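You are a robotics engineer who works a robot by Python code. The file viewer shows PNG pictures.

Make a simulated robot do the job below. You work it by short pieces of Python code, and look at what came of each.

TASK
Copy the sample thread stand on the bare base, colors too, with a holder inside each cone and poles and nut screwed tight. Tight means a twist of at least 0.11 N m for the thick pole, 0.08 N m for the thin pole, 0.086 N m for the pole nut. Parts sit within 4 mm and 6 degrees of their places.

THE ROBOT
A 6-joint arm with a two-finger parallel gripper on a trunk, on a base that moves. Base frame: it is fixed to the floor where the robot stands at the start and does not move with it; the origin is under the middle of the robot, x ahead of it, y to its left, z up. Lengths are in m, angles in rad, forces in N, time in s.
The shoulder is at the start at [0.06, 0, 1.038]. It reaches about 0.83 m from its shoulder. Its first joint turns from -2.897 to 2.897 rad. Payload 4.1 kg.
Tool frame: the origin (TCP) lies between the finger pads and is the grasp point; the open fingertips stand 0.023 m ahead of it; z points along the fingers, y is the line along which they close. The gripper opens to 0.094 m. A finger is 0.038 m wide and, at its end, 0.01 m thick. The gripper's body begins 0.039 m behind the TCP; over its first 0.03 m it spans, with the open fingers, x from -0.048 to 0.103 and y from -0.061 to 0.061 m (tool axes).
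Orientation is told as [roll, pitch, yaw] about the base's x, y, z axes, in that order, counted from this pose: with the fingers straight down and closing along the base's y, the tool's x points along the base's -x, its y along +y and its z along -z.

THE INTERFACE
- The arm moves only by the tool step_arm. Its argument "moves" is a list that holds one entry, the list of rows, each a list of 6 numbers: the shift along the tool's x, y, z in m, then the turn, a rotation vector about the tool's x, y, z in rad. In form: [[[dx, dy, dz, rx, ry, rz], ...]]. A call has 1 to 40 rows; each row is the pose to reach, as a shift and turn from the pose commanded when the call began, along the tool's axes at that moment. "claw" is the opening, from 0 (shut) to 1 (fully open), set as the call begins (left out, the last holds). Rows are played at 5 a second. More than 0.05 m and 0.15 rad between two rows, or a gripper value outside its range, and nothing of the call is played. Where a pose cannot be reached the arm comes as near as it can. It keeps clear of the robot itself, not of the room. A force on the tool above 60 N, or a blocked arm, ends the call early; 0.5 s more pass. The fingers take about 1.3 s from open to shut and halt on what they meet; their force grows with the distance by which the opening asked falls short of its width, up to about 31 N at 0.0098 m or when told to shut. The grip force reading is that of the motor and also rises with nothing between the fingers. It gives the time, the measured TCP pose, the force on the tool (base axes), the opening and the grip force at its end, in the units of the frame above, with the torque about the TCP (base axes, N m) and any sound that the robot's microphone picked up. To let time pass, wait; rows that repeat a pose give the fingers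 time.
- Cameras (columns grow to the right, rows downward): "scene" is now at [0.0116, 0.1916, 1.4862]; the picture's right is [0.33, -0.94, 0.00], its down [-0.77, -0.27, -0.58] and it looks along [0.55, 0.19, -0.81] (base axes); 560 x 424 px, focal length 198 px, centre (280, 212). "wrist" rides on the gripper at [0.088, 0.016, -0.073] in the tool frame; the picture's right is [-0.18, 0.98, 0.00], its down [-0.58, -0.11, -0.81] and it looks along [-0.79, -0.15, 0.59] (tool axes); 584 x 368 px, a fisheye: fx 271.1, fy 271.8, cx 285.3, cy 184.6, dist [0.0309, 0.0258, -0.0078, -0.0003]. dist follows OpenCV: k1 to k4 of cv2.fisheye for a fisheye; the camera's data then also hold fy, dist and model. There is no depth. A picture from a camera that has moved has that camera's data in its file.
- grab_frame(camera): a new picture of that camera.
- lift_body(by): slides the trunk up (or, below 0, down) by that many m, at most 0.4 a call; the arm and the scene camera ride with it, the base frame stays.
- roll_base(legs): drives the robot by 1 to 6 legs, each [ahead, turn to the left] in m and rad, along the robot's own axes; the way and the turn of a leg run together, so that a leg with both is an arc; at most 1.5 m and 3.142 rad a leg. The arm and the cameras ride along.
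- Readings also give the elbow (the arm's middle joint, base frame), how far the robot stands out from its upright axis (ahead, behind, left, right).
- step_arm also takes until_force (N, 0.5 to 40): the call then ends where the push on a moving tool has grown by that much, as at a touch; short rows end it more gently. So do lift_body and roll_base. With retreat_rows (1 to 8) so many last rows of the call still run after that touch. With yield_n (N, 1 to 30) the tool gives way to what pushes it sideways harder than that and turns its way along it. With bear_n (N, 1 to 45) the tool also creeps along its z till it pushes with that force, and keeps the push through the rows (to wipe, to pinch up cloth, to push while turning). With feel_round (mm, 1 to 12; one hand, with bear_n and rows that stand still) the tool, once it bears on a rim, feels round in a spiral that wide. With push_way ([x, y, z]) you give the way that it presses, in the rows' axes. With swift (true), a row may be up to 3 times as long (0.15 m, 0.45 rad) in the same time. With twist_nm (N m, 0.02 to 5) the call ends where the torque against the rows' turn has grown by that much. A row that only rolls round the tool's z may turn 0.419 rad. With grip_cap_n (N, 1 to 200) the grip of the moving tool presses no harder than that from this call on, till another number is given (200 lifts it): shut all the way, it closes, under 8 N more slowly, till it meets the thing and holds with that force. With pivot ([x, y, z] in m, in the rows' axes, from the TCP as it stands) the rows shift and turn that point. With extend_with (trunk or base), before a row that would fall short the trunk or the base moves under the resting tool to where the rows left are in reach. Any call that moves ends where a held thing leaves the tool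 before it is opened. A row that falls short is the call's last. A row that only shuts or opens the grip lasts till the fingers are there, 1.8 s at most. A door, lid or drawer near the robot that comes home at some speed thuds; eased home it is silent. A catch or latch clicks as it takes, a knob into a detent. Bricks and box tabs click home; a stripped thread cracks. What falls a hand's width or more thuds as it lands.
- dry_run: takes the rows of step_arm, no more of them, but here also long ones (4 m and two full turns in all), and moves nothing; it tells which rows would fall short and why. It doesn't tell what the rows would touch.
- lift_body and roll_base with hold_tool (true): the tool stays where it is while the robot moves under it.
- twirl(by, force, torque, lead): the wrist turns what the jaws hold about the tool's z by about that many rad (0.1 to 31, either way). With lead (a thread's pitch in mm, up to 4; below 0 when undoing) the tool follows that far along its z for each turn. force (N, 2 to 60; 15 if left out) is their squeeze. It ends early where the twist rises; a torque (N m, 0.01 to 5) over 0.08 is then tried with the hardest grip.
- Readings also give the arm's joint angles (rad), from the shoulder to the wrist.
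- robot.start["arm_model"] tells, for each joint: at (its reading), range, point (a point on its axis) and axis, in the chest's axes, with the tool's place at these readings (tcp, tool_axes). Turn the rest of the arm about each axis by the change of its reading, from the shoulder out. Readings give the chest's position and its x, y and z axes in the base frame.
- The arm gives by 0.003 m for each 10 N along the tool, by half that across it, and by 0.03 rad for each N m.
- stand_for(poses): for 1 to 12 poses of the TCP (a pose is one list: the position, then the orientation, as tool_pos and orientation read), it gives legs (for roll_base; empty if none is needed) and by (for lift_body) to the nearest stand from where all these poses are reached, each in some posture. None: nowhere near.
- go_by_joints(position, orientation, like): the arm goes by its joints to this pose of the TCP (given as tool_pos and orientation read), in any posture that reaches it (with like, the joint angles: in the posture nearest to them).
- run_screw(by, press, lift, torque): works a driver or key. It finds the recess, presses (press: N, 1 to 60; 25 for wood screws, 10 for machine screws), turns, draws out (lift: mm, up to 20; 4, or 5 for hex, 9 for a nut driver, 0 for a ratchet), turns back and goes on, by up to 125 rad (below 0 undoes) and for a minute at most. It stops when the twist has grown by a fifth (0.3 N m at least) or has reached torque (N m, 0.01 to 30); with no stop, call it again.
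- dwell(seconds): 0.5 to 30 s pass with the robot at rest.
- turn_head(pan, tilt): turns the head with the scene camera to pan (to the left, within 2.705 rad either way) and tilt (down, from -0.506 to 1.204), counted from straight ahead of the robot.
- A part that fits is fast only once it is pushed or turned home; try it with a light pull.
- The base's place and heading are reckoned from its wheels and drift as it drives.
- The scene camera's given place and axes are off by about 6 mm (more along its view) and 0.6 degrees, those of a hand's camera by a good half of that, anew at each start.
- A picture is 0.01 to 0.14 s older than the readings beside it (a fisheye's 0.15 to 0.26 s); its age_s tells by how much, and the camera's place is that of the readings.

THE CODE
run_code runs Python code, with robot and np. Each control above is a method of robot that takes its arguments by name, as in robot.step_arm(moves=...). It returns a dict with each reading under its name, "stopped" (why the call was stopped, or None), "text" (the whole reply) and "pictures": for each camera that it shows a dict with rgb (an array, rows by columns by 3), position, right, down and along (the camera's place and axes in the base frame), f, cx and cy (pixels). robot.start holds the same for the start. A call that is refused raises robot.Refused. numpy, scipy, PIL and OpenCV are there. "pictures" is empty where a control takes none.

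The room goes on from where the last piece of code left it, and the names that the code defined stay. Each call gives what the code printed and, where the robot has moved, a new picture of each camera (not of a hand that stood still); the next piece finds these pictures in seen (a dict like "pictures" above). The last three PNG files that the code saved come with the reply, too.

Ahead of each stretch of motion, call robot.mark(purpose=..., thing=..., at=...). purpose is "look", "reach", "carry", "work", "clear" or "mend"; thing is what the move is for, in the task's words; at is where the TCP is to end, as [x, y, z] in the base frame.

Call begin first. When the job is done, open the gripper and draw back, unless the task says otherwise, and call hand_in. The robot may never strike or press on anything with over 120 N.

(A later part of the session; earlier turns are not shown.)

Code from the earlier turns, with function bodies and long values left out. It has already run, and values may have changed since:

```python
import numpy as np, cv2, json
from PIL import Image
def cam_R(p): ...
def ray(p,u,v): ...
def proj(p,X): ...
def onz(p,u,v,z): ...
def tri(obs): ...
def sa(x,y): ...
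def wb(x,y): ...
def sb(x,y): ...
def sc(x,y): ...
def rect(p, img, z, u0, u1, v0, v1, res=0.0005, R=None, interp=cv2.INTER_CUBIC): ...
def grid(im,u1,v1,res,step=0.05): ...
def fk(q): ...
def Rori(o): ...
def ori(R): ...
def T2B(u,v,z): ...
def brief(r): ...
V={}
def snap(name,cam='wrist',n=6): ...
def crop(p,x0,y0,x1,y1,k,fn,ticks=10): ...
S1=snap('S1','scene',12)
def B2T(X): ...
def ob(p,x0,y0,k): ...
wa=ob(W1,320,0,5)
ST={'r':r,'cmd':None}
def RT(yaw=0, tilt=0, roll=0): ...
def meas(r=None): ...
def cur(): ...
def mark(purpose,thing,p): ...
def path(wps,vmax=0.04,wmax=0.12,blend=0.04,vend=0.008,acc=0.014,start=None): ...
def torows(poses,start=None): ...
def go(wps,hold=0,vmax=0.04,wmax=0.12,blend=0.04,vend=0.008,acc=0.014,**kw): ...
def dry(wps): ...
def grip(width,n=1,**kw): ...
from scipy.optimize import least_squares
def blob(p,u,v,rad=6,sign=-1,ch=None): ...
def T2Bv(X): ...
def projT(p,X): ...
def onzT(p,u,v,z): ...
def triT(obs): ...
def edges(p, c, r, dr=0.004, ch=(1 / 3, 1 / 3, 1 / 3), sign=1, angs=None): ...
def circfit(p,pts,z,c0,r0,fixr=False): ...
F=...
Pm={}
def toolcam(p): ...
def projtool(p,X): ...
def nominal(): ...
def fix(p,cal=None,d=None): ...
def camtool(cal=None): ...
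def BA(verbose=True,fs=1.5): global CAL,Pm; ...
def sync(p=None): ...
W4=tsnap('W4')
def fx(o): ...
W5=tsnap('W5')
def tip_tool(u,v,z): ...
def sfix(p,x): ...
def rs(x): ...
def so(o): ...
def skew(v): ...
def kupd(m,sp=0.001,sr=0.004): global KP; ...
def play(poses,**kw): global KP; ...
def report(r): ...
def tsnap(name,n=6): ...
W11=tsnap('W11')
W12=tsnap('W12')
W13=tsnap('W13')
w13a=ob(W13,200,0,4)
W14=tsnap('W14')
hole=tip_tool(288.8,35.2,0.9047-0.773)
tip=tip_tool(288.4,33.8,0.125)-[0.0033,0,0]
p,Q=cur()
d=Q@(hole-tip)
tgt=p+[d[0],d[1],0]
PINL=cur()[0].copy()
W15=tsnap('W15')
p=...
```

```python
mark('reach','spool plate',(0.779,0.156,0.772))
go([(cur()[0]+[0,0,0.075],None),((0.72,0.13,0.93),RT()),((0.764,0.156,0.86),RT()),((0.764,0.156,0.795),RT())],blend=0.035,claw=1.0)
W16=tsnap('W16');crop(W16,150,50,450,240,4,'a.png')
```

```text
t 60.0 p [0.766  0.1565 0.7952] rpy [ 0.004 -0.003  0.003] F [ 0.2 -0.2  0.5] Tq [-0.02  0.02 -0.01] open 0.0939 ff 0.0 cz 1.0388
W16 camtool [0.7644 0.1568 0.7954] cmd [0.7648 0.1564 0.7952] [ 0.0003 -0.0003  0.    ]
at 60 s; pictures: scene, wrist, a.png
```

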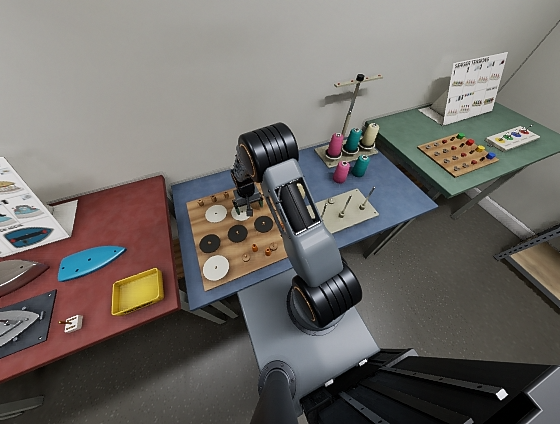

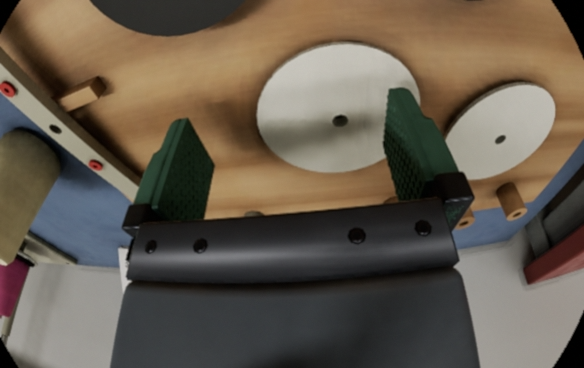

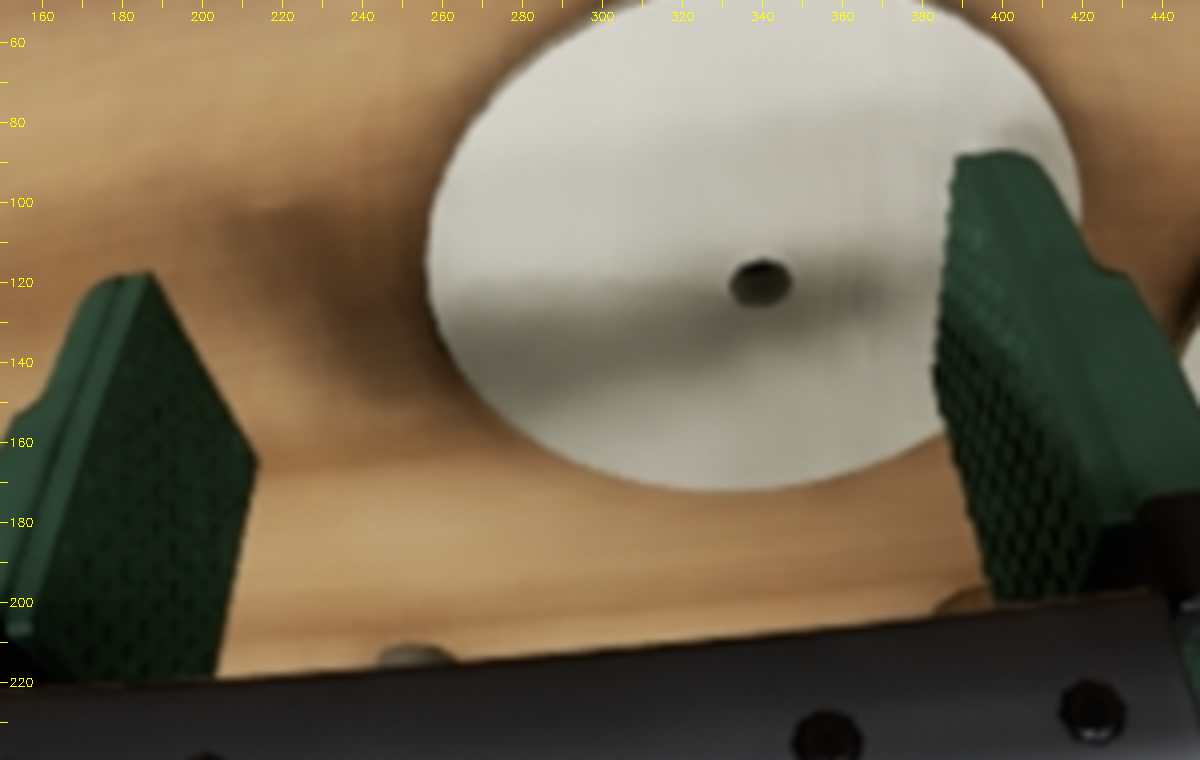

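```python
c=fix(W16)
for k,uv in {'w2':(339.7,120.3),'w1':(500,139),'red2':(7,90),'red3':(96,165),'barhole':(55,129),'sock2':(517,214)}.items():
    print(k,projT(c,Pm[k]),uv,onzT(c,*uv,Pm[k][2]),Pm[k])
print(ST['r']['text'])
S16=snap('S16','scene',6)
a=crop(S1,190,170,300,270,6,'a.png');b=crop(S16,190,170,300,270,6,'a.png');Image.fromarray(np.hstack([a,b])).save('a.png')
for n in('W13','W14','W15'): print(n,projT(fix(V[n]),Pm['w2']))
```

```text
w2 [298.743  156.1871] (339.7, 120.3) [0.7783 0.183  0.7543] [0.8045 0.1558 0.7543]
w1 [499.7054 142.2425] (500, 139) [0.8066 0.2993 0.7544] [0.8101 0.3007 0.7544]
red2 [ 7.784 94.182] (7, 90) [0.6949 0.0109 0.7708] [0.6972 0.0085 0.7708]
red3 [ 95.9866 168.8437] (96, 165) [0.7731 0.0171 0.7639] [0.7768 0.0136 0.7639]
barhole [ 55.8377 133.0463] (55, 129) [0.7337 0.0135 0.7653] [0.7367 0.011  0.7653]
sock2 [462.627  224.9669] (517, 214) [0.8877 0.3509 0.7766] [0.8918 0.2914 0.7766]
time_s: 60.0
tool_pos: [0.6818, 0.3827, 0.7952]
orientation: [0.004, -0.003, 0.313]
ft_force: [0.2, -0.1, 0.5]
ft_torque: [-0.02, 0.01, -0.01]
opening: 0.0939
finger_force: 0.0
joint angles: [-0.113, 0.799, 0.0, 1.744, 0.005, 0.595, 0.11]
elbow: [0.4821, 0.2921, 1.2299]
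joints allow a turn about the tool's z of: [2.793, -3.142]
trunk travel left (down, up): [-0.469, 0.121]
robot x, y, heading: [0.1941, 0.17, 0.309]
stands out: [0.574, 0.261, 0.27, 0.268]
chest position: [0.1968, 0.1708, 1.0388]
chest axes: [[0.9521, 0.3057, -0.0001], [-0.3057, 0.9521, -0.0001], [0.0, 0.0001, 1.0]]
head pan, tilt: [-0.398, 0.977]
W13 [153.028  -43.8237]
W14 [481.3292 165.5164]
W15 [487.6738 178.4616]
at 60 s; pictures: a.png
```

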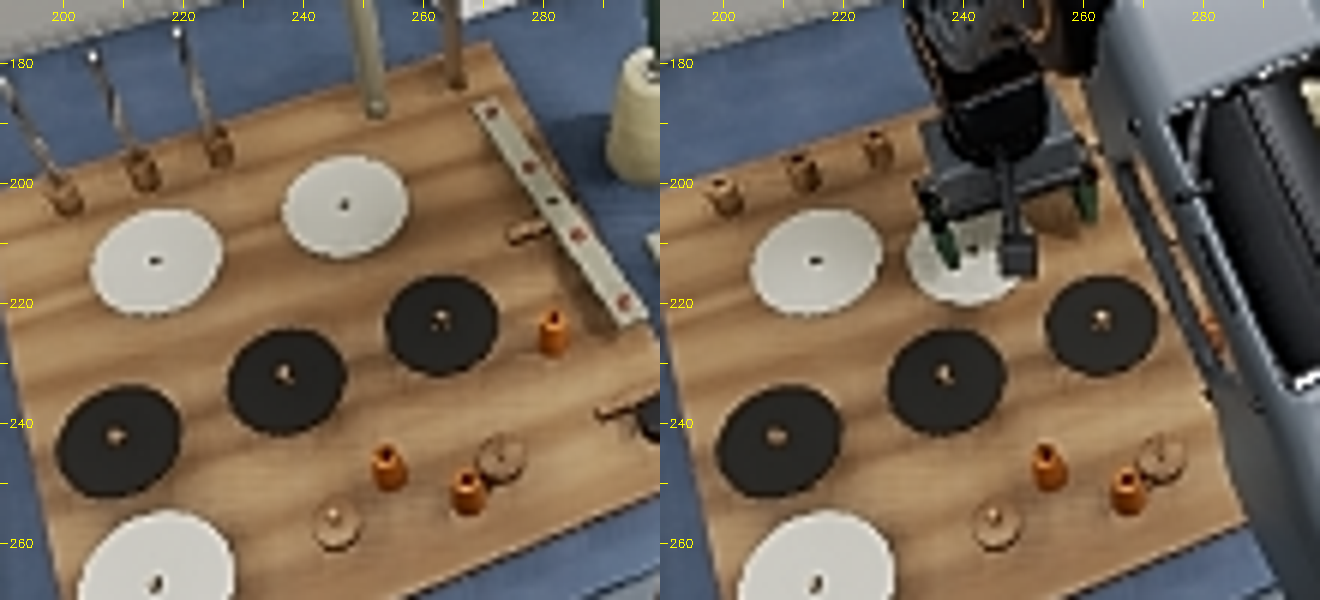

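```python
F['w1'].append(blob(W16,500,139,7));F['red2'].append(blob(W16,8,89,9,1,(1,-1,0)));F['red3'].append(blob(W16,96,165,9,1,(1,-1,0)));F['barhole'].append(blob(W16,55,129,7));F['sock1'].append(blob(W16,517.5,214,4))
o=BA(False);print(o.x[6:6+6*12].reshape(-1,6))
def toolfit(p,c0,r0,z,ch=(0,0,1),sign=1,angs=None,dr=0.005,fixr=False):
    # circle fit in the tool frame on the plane z; c0=(x,y)
    ct=camtool();g=(p['rgb'].astype(float)@np.array(ch,float)).astype(np.float32);c=np.array(c0,float)
    for it in range(2):
        out=[]
        for a in (np.arange(0,360,5) if angs is None else angs):
            rr=np.linspace(r0-dr,r0+dr,61);X=np.r_[c,z]+np.outer(rr,[np.cos(np.radians(a)),np.sin(np.radians(a)),0]);uv=proj(ct,X)
            if uv.min()<1 or uv[:,0].max()>582 or uv[:,1].max()>366: continue
            val=cv2.remap(g,uv[None,:,0].astype(np.float32),uv[None,:,1].astype(np.float32),cv2.INTER_CUBIC)[0]
            d=-sign*np.gradient(np.convolve(np.pad(val,3,'edge'),np.ones(7)/7,'valid'));i=np.argmax(d)
            if i<4 or i>56: continue
            w=np.clip(d-0.6*d[i],0,None)*(abs(np.arange(61)-i)<12);j=(w*np.arange(61)).sum()/w.sum()
            out.append([np.interp(j,np.arange(61),X[:,0]),np.interp(j,np.arange(61),X[:,1])])
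        X=np.array(out);f=lambda x:(np.linalg.norm(X-x[:2],axis=1)-(r0 if fixr else x[2]))
        o=least_squares(f,[c[0],c[1],r0],loss='cauchy',f_scale=0.0002);c=o.x[:2]
    return o.x,len(X),float(np.median(abs(o.fun)))
hb=blob(W16,339.7,120.3,11)
for z in(0.038,0.040,0.042,0.044):
    c0=tip_tool(hb[1],hb[2],z);print(z,c0,toolfit(W16,c0[:2],0.047,z))
for n,uv in(('W14',(498,96)),('W15',(511,109)),('W5',(524,71))):
    c=fix(V[n]);c0=onzT(c,*uv,0.768);pts=edges(c,c0,0.042,0.006,sign=-1,angs=np.r_[-60:150:5]);print(n,c0,circfit(c,pts,0.768,c0,0.042))
c=fix(W16);pts=edges(c,(0.67,0.127,0.768),0.042,0.006,sign=-1,angs=np.r_[-60:60:3]);print(circfit(c,pts,0.768,(0.67,0.127),0.042))
print('peg3',triT([fx((W15,515.5,118.5)),fx(wa(602,76)),fx((W5,531,78))]))
```

```text
CAL [-0.0004  0.0004 -0.0015  0.0093 -0.0053  0.0001] sd [0.0008 0.0004 0.0009 0.0018 0.0033 0.0013] rms 0.8092289833779273
[[ 0.0002 -0.0004 -0.      0.001   0.001   0.0013]
 [-0.0002 -0.0007 -0.      0.0024 -0.0001  0.0012]
 [ 0.0001  0.0003 -0.0002 -0.001  -0.0002  0.0001]
 [-0.001   0.002   0.0004 -0.001  -0.0003 -0.0014]
 [-0.0001 -0.0001 -0.0005 -0.0003 -0.0033 -0.0004]
 [-0.0015 -0.0001 -0.0008  0.0009 -0.0009 -0.0007]
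 [-0.0004  0.0001  0.0003  0.0002 -0.0005 -0.0007]
 [ 0.0027 -0.0002  0.0001  0.0002  0.0008  0.0003]
 [ 0.0002  0.0013  0.0002 -0.0007  0.0003 -0.0002]
 [ 0.0004  0.     -0.0001 -0.001   0.0004 -0.0002]
 [-0.     -0.      0.0001 -0.0001  0.0001  0.0003]
 [ 0.0003 -0.0002  0.0002  0.0006  0.0012  0.0006]]
0.038 [-0.0117  0.0261  0.038 ] (array([-0.0108,  0.0259,  0.0453]), 71, 7.980636800922897e-05)
0.04 [-0.0134  0.0263  0.04  ] (array([-0.0126,  0.0261,  0.0461]), 72, 8.839415367457512e-05)
0.042 [-0.0152  0.0265  0.042 ] (array([-0.0144,  0.0263,  0.0469]), 70, 7.68724851354756e-05)
0.044 [-0.017   0.0266  0.044 ] (array([-0.0161,  0.0265,  0.0477]), 71, 7.858733427784648e-05)
W14 [0.6622 0.1146 0.768 ] (array([0.6642, 0.1172, 0.0391]), np.float64(0.00011790387671485256))
W15 [0.6603 0.1159 0.768 ] (array([0.6651, 0.1192, 0.0395]), np.float64(0.00014166114855352144))
W5 [0.6628 0.1132 0.768 ] (array([0.6662, 0.1164, 0.0399]), np.float64(0.00014161994318762777))
(array([0.6546, 0.1362, 0.0549]), np.float64(0.0002106270155162425))
peg3 (array([0.6719, 0.1276, 0.7698]), array([0.0008, 0.0002, 0.0006]))
at 60 s; pictures: none, as the robot has not moved
```

```python
p,Q=cur();tgt=p+Q@np.array([-0.0145+0.033,0.0263,0])
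mark('reach','spool plate',[tgt[0]+0.007,tgt[1],0.772])
go([(tgt+[0,0,-0.004],RT()),([tgt[0],tgt[1],0.782],RT())],blend=0.008,vmax=0.015)
W17=tsnap('W17')
hb=blob(W17,298,158,11);c0=tip_tool(hb[1],hb[2],0.029);print(c0,toolfit(W17,c0[:2],0.047,0.029,angs=np.r_[-60:61:4]))
crop(W17,150,50,450,240,4,'a.png')
```

```text
t 61.3 p [0.7448 0.1822 0.7822] rpy [ 0.005 -0.003  0.002] F [0.6 0.6 0.2] Tq [-0.04  0.02 -0.03] open 0.0939 ff 0.0 cz 1.0388
W17 camtool [0.745  0.1825 0.7816] cmd [0.7457 0.1826 0.782 ] [ 0.0002 -0.0002  0.0002]
[-0.0268  0.0105  0.029 ] (array([-0.0266,  0.0102,  0.047 ]), 31, 0.00011445822938292022)
at 61 s; pictures: scene, wrist, a.png
```

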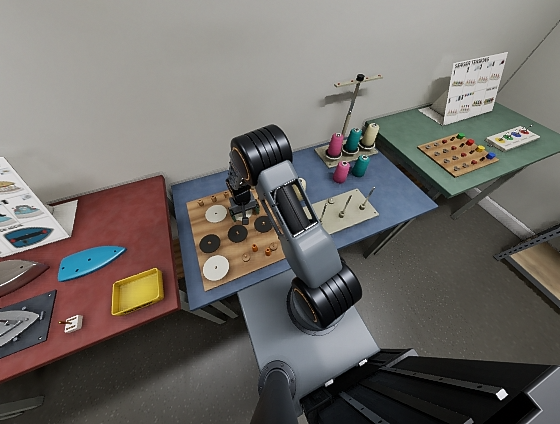

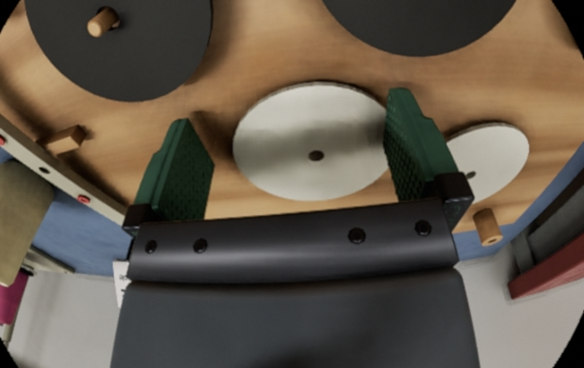

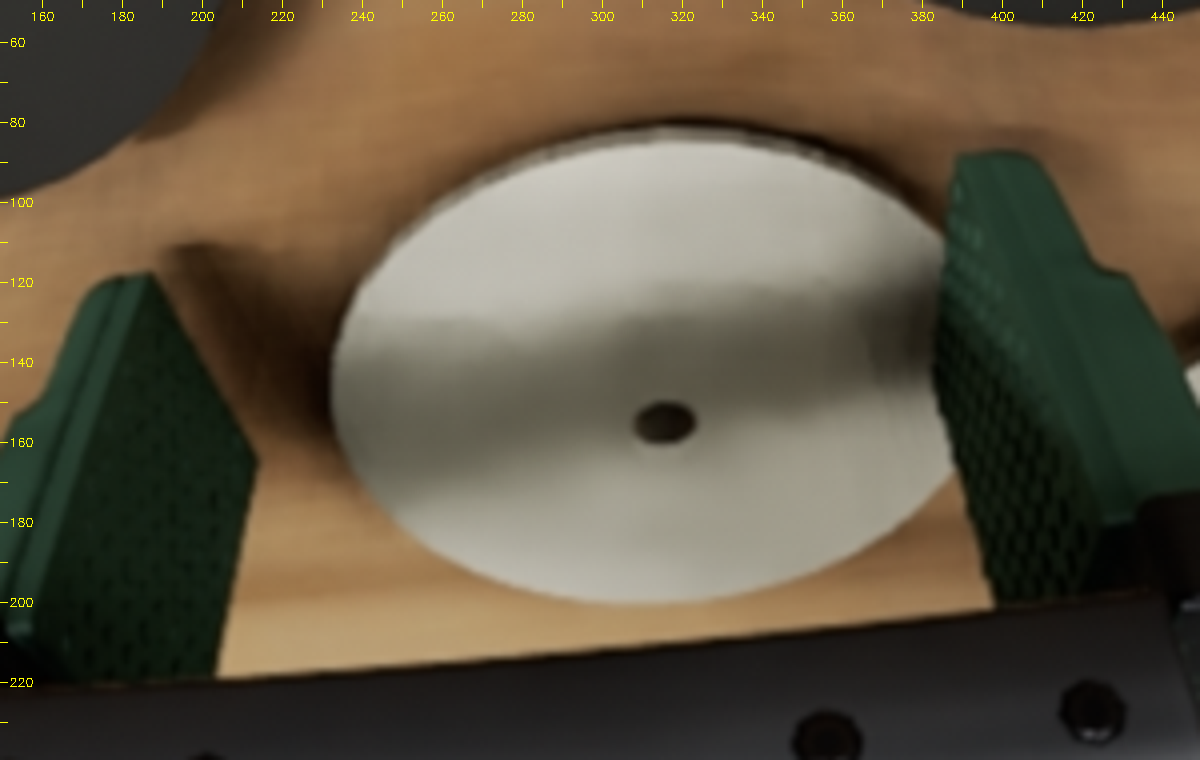

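```python
def platefit(p,z,uv=(298,158),angs=np.r_[-60:61:4]):
    g=cv2.GaussianBlur(p['rgb'].astype(np.float32).mean(2),(0,0),2.5)
    x0,y0=int(uv[0]),int(uv[1]);sub=g[y0-25:y0+26,x0-35:x0+36];j,i=np.unravel_index(np.argmin(sub),sub.shape)
    hb=blob(p,x0-35+i,y0-25+j,11);c0=tip_tool(hb[1],hb[2],z)
    return c0,toolfit(p,c0[:2],0.047,z,angs=angs)
print(platefit(W17,0.029))
print(platefit(snap('tmp'),0.029))
r=robot.dwell(seconds=1.0);ST['r']=r;report(r)
W18=tsnap('W18');print(platefit(W18,0.029))
c=fix(W18);print('w1',onzT(c,*blob(W18,471,175,6)[1:],0.7543))
```

```text
(array([-0.0268,  0.0105,  0.029 ]), (array([-0.0267,  0.0102,  0.0471]), 31, 0.00010421470877192834))
(array([-0.0268,  0.0105,  0.029 ]), (array([-0.0267,  0.0102,  0.0471]), 31, 0.0001284363856287607))
t 62.3 p [0.7447 0.1821 0.7822] rpy [ 0.005 -0.001  0.002] F [ 0.1 -0.   0.3] Tq [-0.01 -0.02  0.04] open 0.0939 ff 0.0 cz 1.0388
   > mean force: [0.09, -0.07, 0.0]
W18 camtool [0.745  0.1823 0.7816] cmd [0.7455 0.1825 0.7819] [ 0.0002 -0.0003  0.0002]
(array([-0.0284,  0.0104,  0.029 ]), (array([-0.0288,  0.0103,  0.0478]), 31, 8.252914670921208e-05))
w1 [0.8088 0.3001 0.7543]
at 62 s; pictures: scene, wrist
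```

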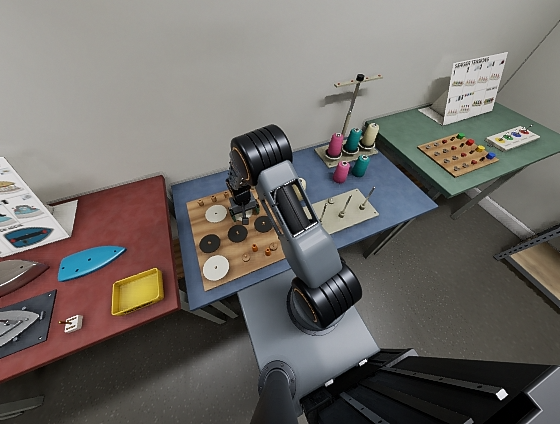

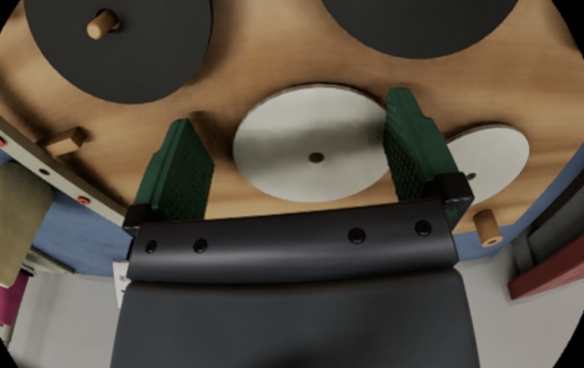

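```python
print(platefit(W18,0.0273))
for z in(0.018,0.02,0.022,0.024):
    c3=tip_tool(110,19,z);print(z,'pad3',toolfit(W18,c3[:2],0.042,z,sign=-1,angs=np.r_[100:260:4],dr=0.007),'pad2 edge',tip_tool(420,58,z),toolfit(W18,(0.072,0.061),0.042,z,sign=-1,angs=np.r_[140:230:3],dr=0.007))
crop(W18,0,0,230,130,5,'a.png')
```

```text
(array([-0.0265,  0.0105,  0.0273]), (array([-0.0268,  0.0104,  0.047 ]), 31, 0.00010266349515260925))
0.018 pad3 (array([ 0.076 , -0.054 ,  0.0412]), 39, 0.00018058055716939359) pad2 edge [0.0355 0.0574 0.018 ] (array([0.0755, 0.0584, 0.0403]), 30, 5.375995356205268e-05)
0.02 pad3 (array([ 0.0757, -0.0555,  0.0421]), 39, 0.0001643496415676196) pad2 edge [0.0343 0.0583 0.02  ] (array([0.0751, 0.0594, 0.0411]), 30, 3.75104531244036e-05)
0.022 pad3 (array([ 0.0754, -0.057 ,  0.043 ]), 38, 0.00013299974207635692) pad2 edge [0.0332 0.0592 0.022 ] (array([0.0748, 0.0603, 0.0419]), 30, 4.592831647899295e-05)
0.024 pad3 (array([ 0.0751, -0.0585,  0.0439]), 39, 0.00014838022080554403) pad2 edge [0.032  0.0602 0.024 ] (array([0.0745, 0.0613, 0.0428]), 30, 3.956677764111946e-05)
at 62 s; pictures: a.png
```

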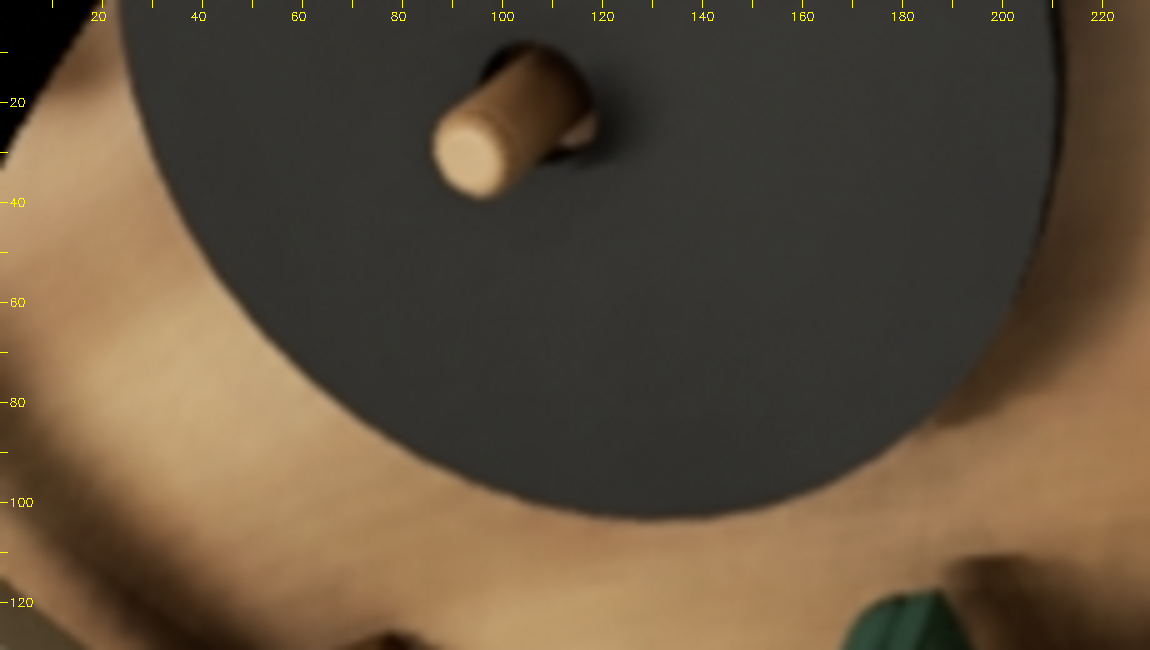

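```python
p,Q=cur();tgt=p+Q@np.array([-0.0266+0.032,0.0104,0])
go([(tgt,RT())],vmax=0.008,vend=0.004)
go([([tgt[0],tgt[1],0.766],RT())],vmax=0.003,vend=0.003,until_force=3)
W19=tsnap('W19');
for z in (0.016,0.018):print(platefit(W19,z,(300,170)))
crop(W19,150,50,450,240,4,'a.png')
```

```text
t 63.0 p [0.74   0.1933 0.7817] rpy [ 0.005 -0.001  0.002] F [0.6 0.4 0.5] Tq [ 0.02 -0.01  0.01] open 0.0939 ff 0.0 cz 1.0388
t 64.6 p [0.7407 0.1922 0.772 ] rpy [ 0.003 -0.001  0.002] F [0.1 0.8 1.4] Tq [-0.04  0.    0.01] open 0.0939 ff 0.0 cz 1.0388
   > stopped in row 5: the force on the tool changed by as much as was asked; the commanded pose now lies on the row's line, as far along as the tool got
W19 camtool [0.7398 0.1922 0.7724] cmd [0.7401 0.1928 0.7722] [ 0.     -0.0001  0.0001]
(array([-0.0286,  0.0008,  0.016 ]), (array([-0.0299,  0.0005,  0.0462]), 31, 0.00011008508803253547))
(array([-0.0312,  0.0005,  0.018 ]), (array([-0.0325,  0.0002,  0.0472]), 31, 0.00010983306003282262))
at 65 s; pictures: scene, wrist, a.png
```

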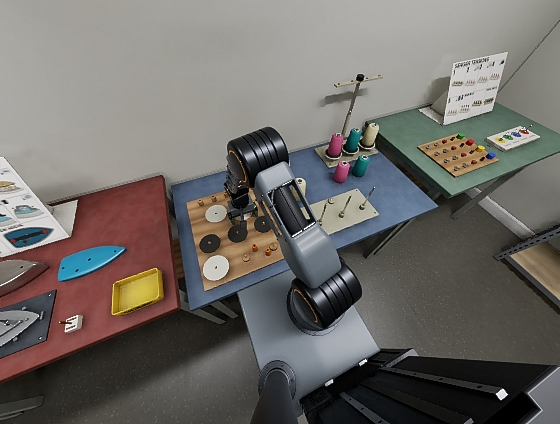

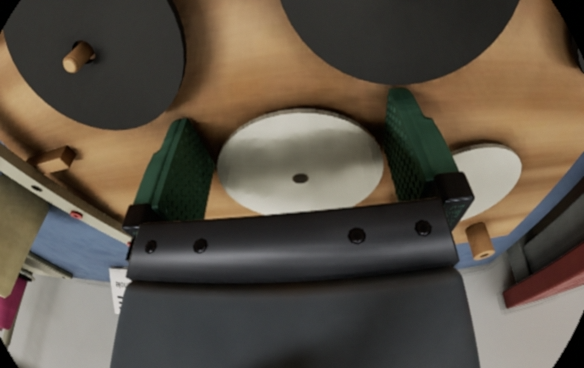

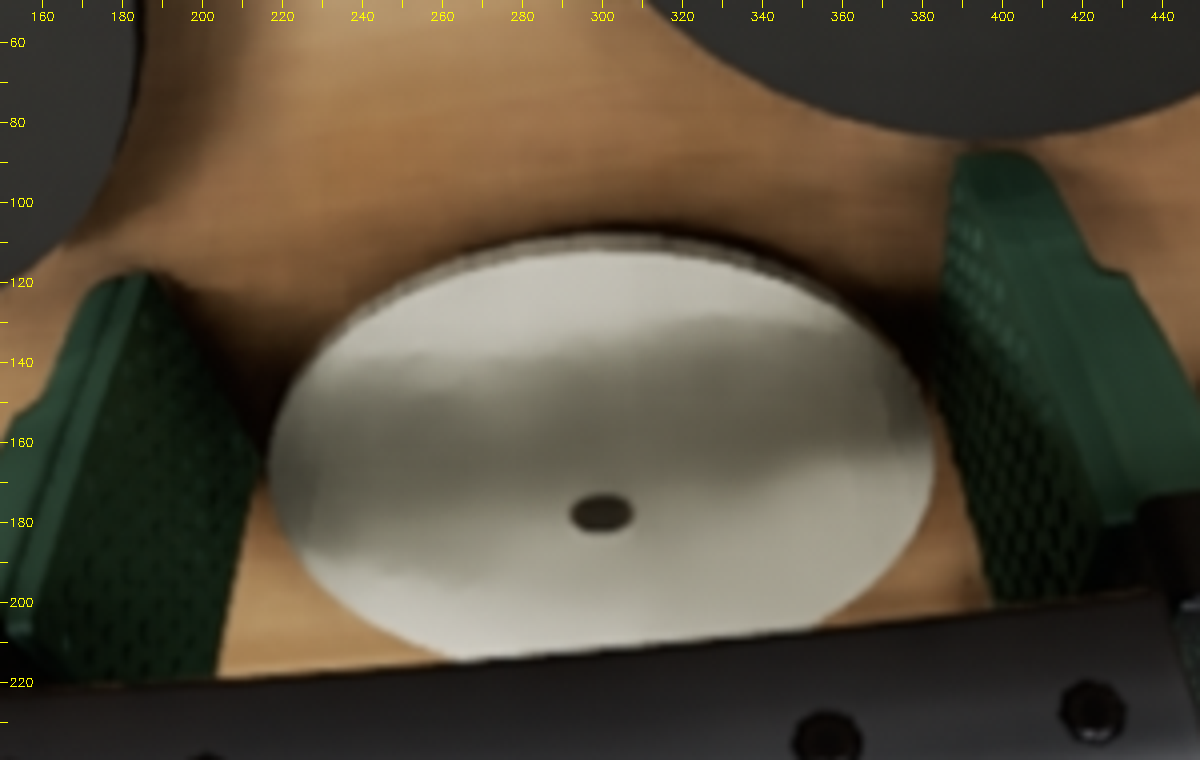

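```python
p,Q=cur()
go([(p+[0.0065,0.0002,0.0007],RT())],vmax=0.003,vend=0.003)
grip(0.085,n=2)
W20=tsnap('W20');
for z in (0.016,0.018):print(platefit(W20,z,(298,170)))
crop(W20,150,50,450,240,4,'a.png')
```

```text
t 65.4 p [0.7469 0.1927 0.774 ] rpy [ 0.005 -0.001  0.002] F [-0.4  0.1  0.1] Tq [-0.01 -0.01  0.02] open 0.0939 ff 0.1 cz 1.0388
t 66.4 p [0.7469 0.1928 0.7739] rpy [ 0.005 -0.001  0.002] F [-0.1  0.3 -1.5] Tq [ 0.04 -0.   -0.03] open 0.0898 ff 14.7 cz 1.0388
   > mean force: [0.05, 0.14, 0.1]
W20 camtool [0.746  0.1923 0.7738] cmd [0.7466 0.1929 0.7735] [ 0.0005 -0.0002  0.0001]
(array([-0.0216, -0.0002,  0.016 ]), (array([-0.0217, -0.0003,  0.0455]), 31, 8.451954583443833e-05))
(array([-0.024 , -0.0005,  0.018 ]), (array([-0.0242, -0.0007,  0.0465]), 31, 7.385648206350431e-05))
at 66 s; pictures: scene, wrist, a.png
```

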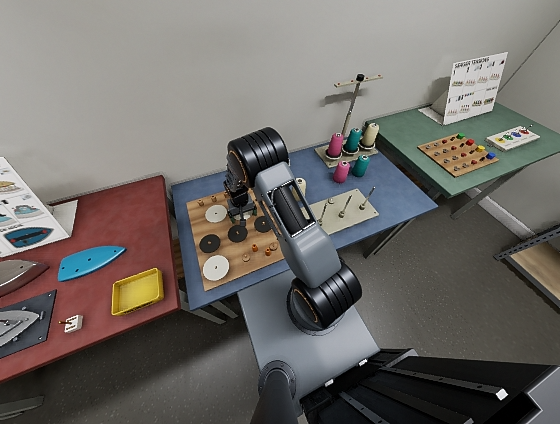

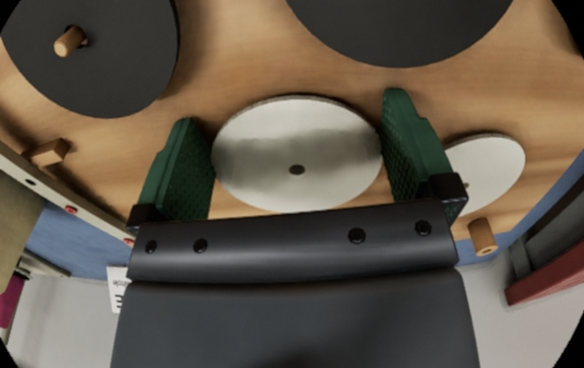

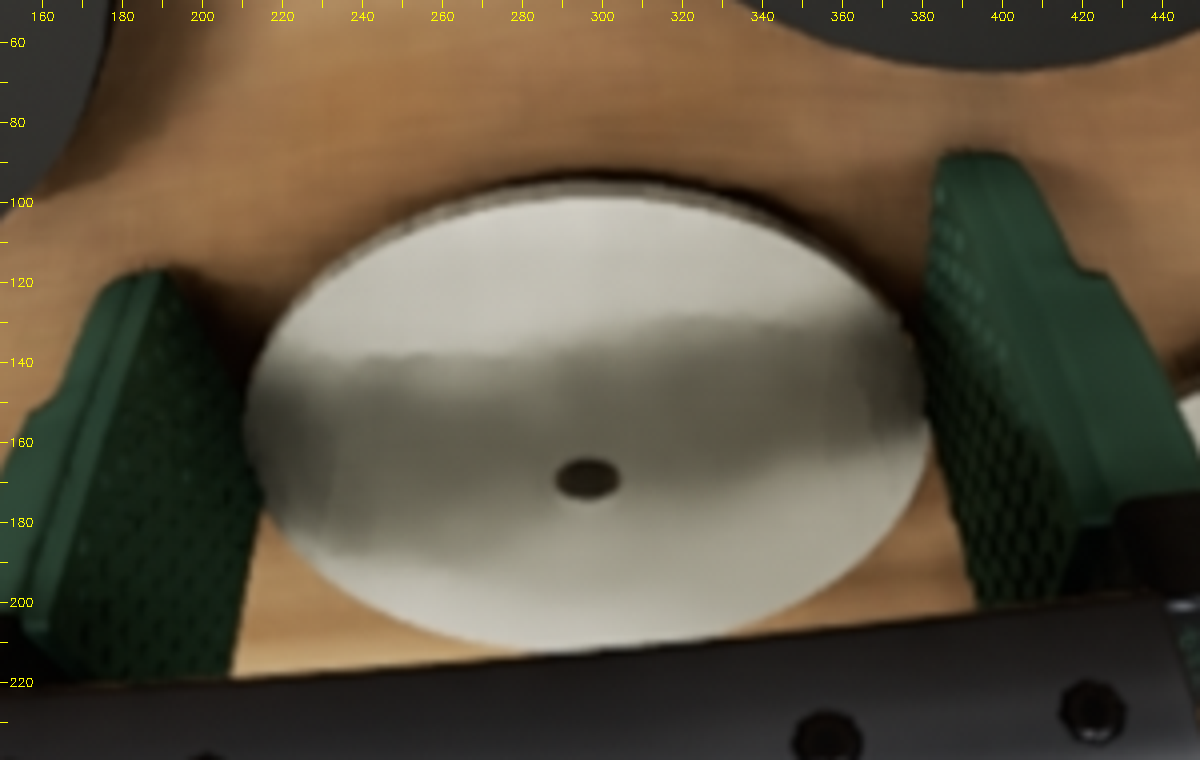

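```python
mark('carry','spool plate',(0.555,-0.3186,0.87))
p,Q=cur()
go([(p+[0,0,0.03],RT())],vmax=0.012,acc=0.004)
W21=tsnap('W21');
for z in (0.017,0.019,0.021):print(platefit(W21,z,(298,170),angs=np.r_[-70:71:4,110:130:3,230:250:3]))
crop(W21,150,50,450,240,4,'a.png')
```

```text
t 67.7 p [0.747  0.1921 0.8042] rpy [ 0.005 -0.001  0.002] F [ 0.3  0.3 -0.3] Tq [0.03 0.03 0.  ] open 0.0898 ff 14.9 cz 1.0388
W21 camtool [0.7474 0.1922 0.8045] cmd [0.7468 0.1926 0.8038] [ 0.0003 -0.0002  0.0001]
(array([-0.0227, -0.0002,  0.017 ]), (array([-0.022 , -0.0004,  0.0466]), 50, 0.0002749321062719551))
(array([-0.0251, -0.0006,  0.019 ]), (array([-0.0244, -0.0008,  0.0476]), 50, 0.0002633237356461579))
(array([-0.0275, -0.0009,  0.021 ]), (array([-0.0268, -0.0011,  0.0486]), 49, 0.00026507328713974015))
at 68 s; pictures: scene, wrist, a.png
```

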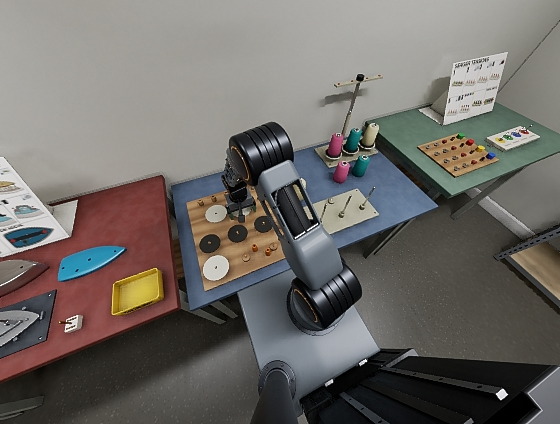

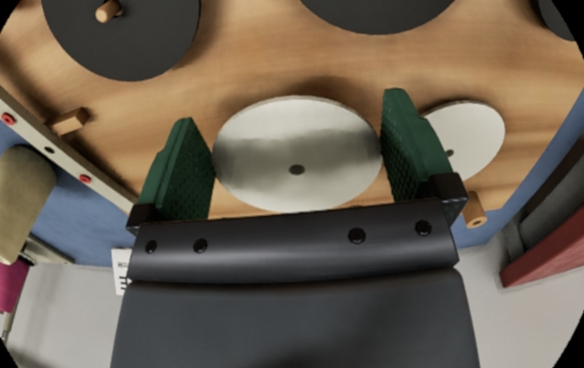

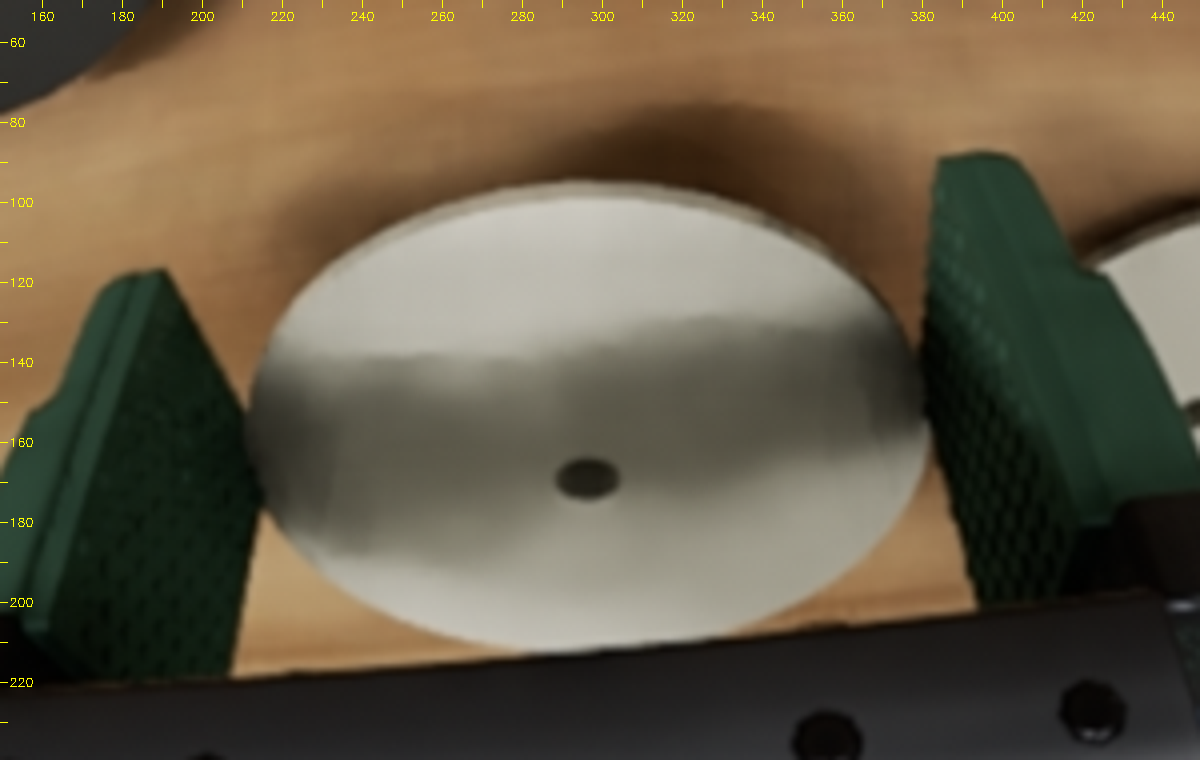

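```python
go([((0.74,0.17,0.93),RT()),((0.66,-0.1,0.95),RT()),((0.635,-0.30,0.94),RT()),((0.612,-0.318,0.930),RT())],blend=0.06,acc=0.008,vend=0.004,hold=1)
W22=tsnap('W22');print(platefit(W22,0.019,(298,170)))
crop(W22,220,0,380,200,6,'a.png')
a=crop(W11,90,160,125,195,10,'b.png');b=crop(W12,70,195,105,230,10,'b.png');c_=crop(W14,5,170,40,205,10,'b.png');d_=crop(W14,90,160,125,195,10,'b.png');e_=crop(W15,72,195,107,230,10,'b.png');f_=crop(W15,277,170,312,205,10,'b.png')
Image.fromarray(np.vstack([np.hstack([a,b,c_]),np.hstack([d_,e_,f_])])).save('b.png')
```

```text
t 72.1 p [ 0.6118 -0.3178  0.9287] rpy [-0.002 -0.001 -0.   ] F [ 0.4  0.5 -0.3] Tq [-0.01  0.01  0.02] open 0.09 ff 14.4 cz 1.0388
W22 camtool [ 0.61   -0.3191  0.9284] cmd [ 0.6111 -0.3183  0.9288] [-0.     -0.0001 -0.0001]
(array([-0.0254, -0.0007,  0.019 ]), (array([-0.0256, -0.0015,  0.0473]), 30, 0.0002282374990070675))
at 72 s; pictures: scene, wrist, a.png, b.png
```

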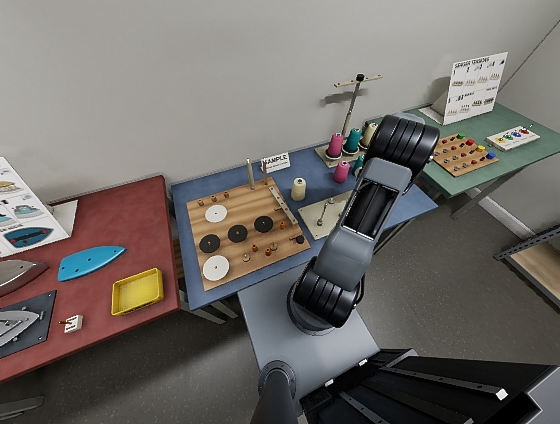

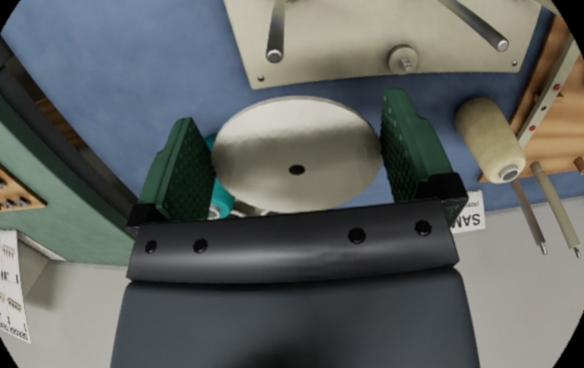

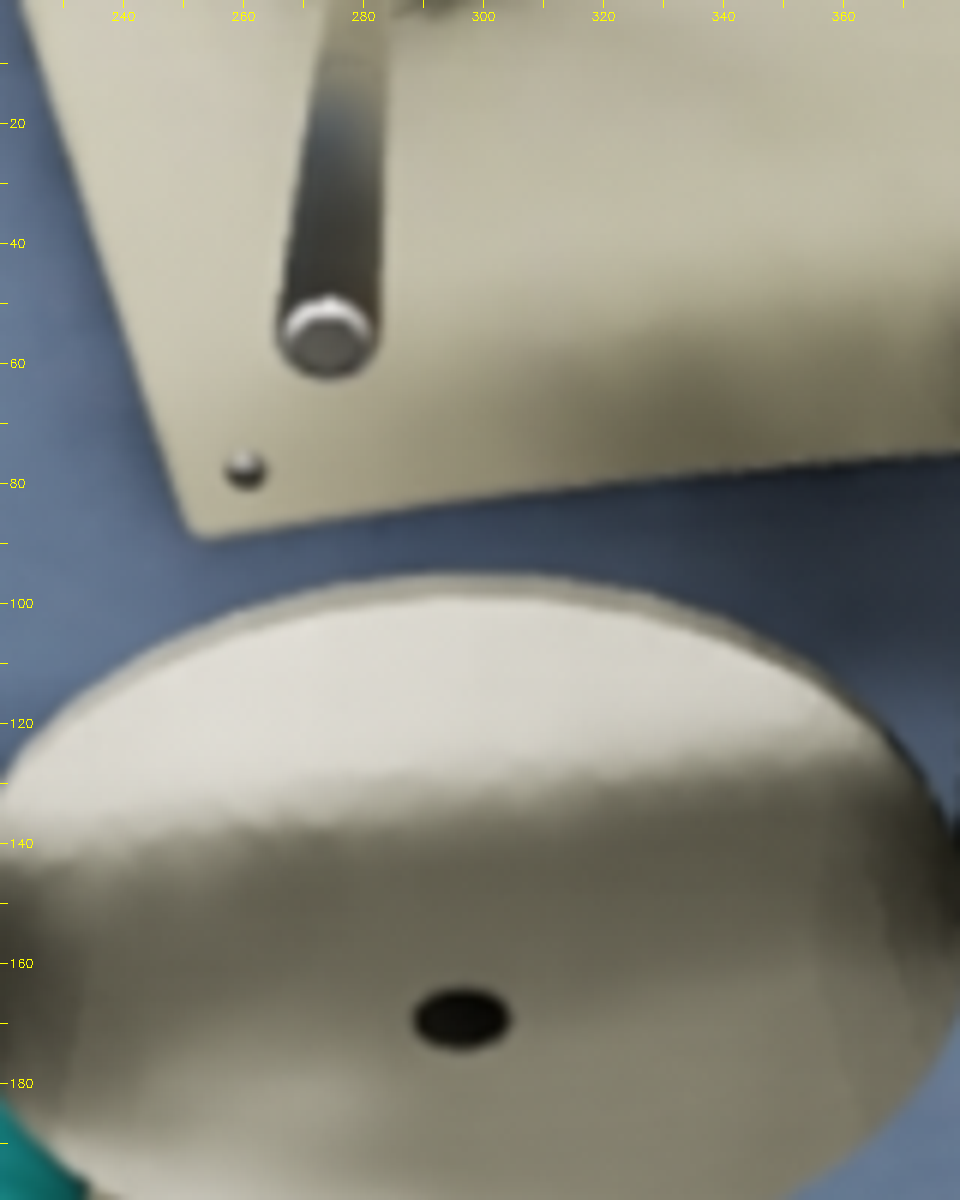

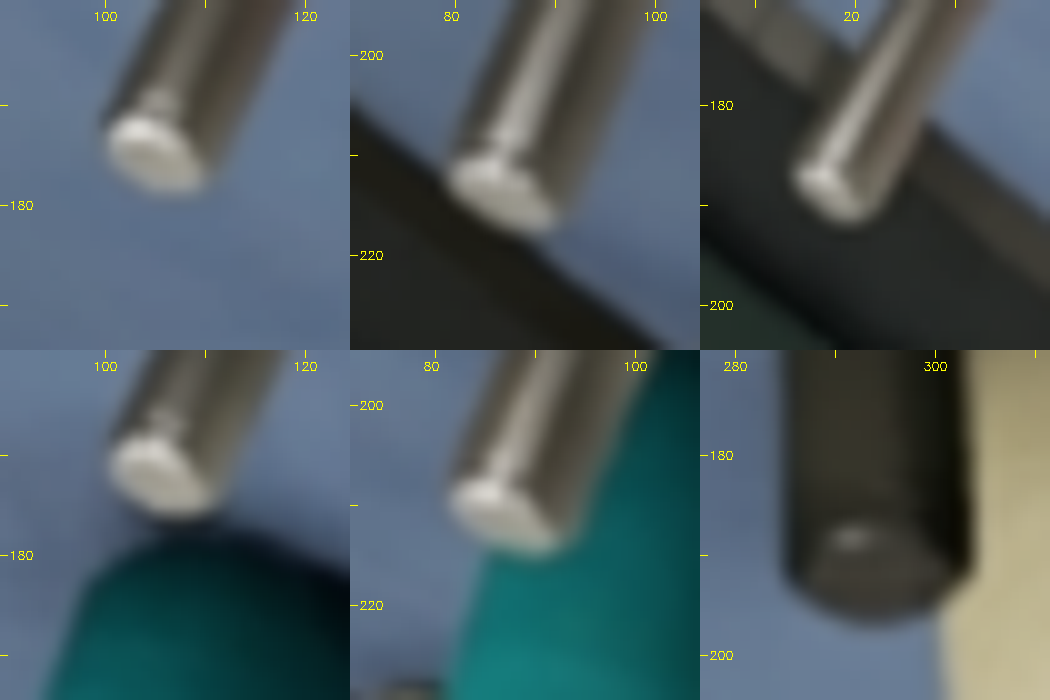

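```python
F['topR']=[(W11,104.8,175.6),(W12,84.8,214.6),(W14,17.3,189.3),(W22,273.9,57.0)]
F['topM']=[(W14,105.3,172.7),(W15,87,212),(W22,502.7,46.0)]
F['scBR'].append(blob(W22,260.5,78,5));F['scBL'].append(blob(W22,514,63,4))
F['creamtop'].append((W22,511,174))
o=BA(False)
for k in('topR','topM','bossR','bossM','bossL'):print(k,Pm[k])
zt=cur()[0][2]-Pm['topR'][2]
top=tip_tool(273.9,57.0,zt);print(zt,top,cur()[0]+cur()[1]@top)
hole=platefit(W22,0.019,(298,170));print(hole)
# hole size and pin size
print(tip_tool(288.2,169.2,0.019)-tip_tool(304.6,169.2,0.019),tip_tool(265.3,55.5,zt)-tip_tool(282.9,55.5,zt))
crop(W22,480,20,530,70,10,'a.png')
```

```text
CAL [-0.0006  0.0004 -0.0016  0.0086 -0.0036  0.0009] sd [0.0008 0.0004 0.0009 0.0016 0.0031 0.0013] rms 0.9641911394837039
topR [ 0.5798 -0.3199  0.8944]
topM [ 0.5813 -0.2097  0.894 ]
bossR [ 0.5789 -0.3183  0.7725]
bossM [ 0.5799 -0.209   0.7725]
bossL [ 0.5809 -0.0992  0.7722]
0.03440331513324579 [ 0.0341 -0.0009  0.0344] [ 0.577  -0.3192  0.8944]
(array([-0.0254, -0.0007,  0.019 ]), (array([-0.0257, -0.0015,  0.0474]), 30, 0.0002939512919575768))
[ 0.0016 -0.0088  0.    ] [ 0.0015 -0.0075  0.    ]
at 72 s; pictures: a.png
```

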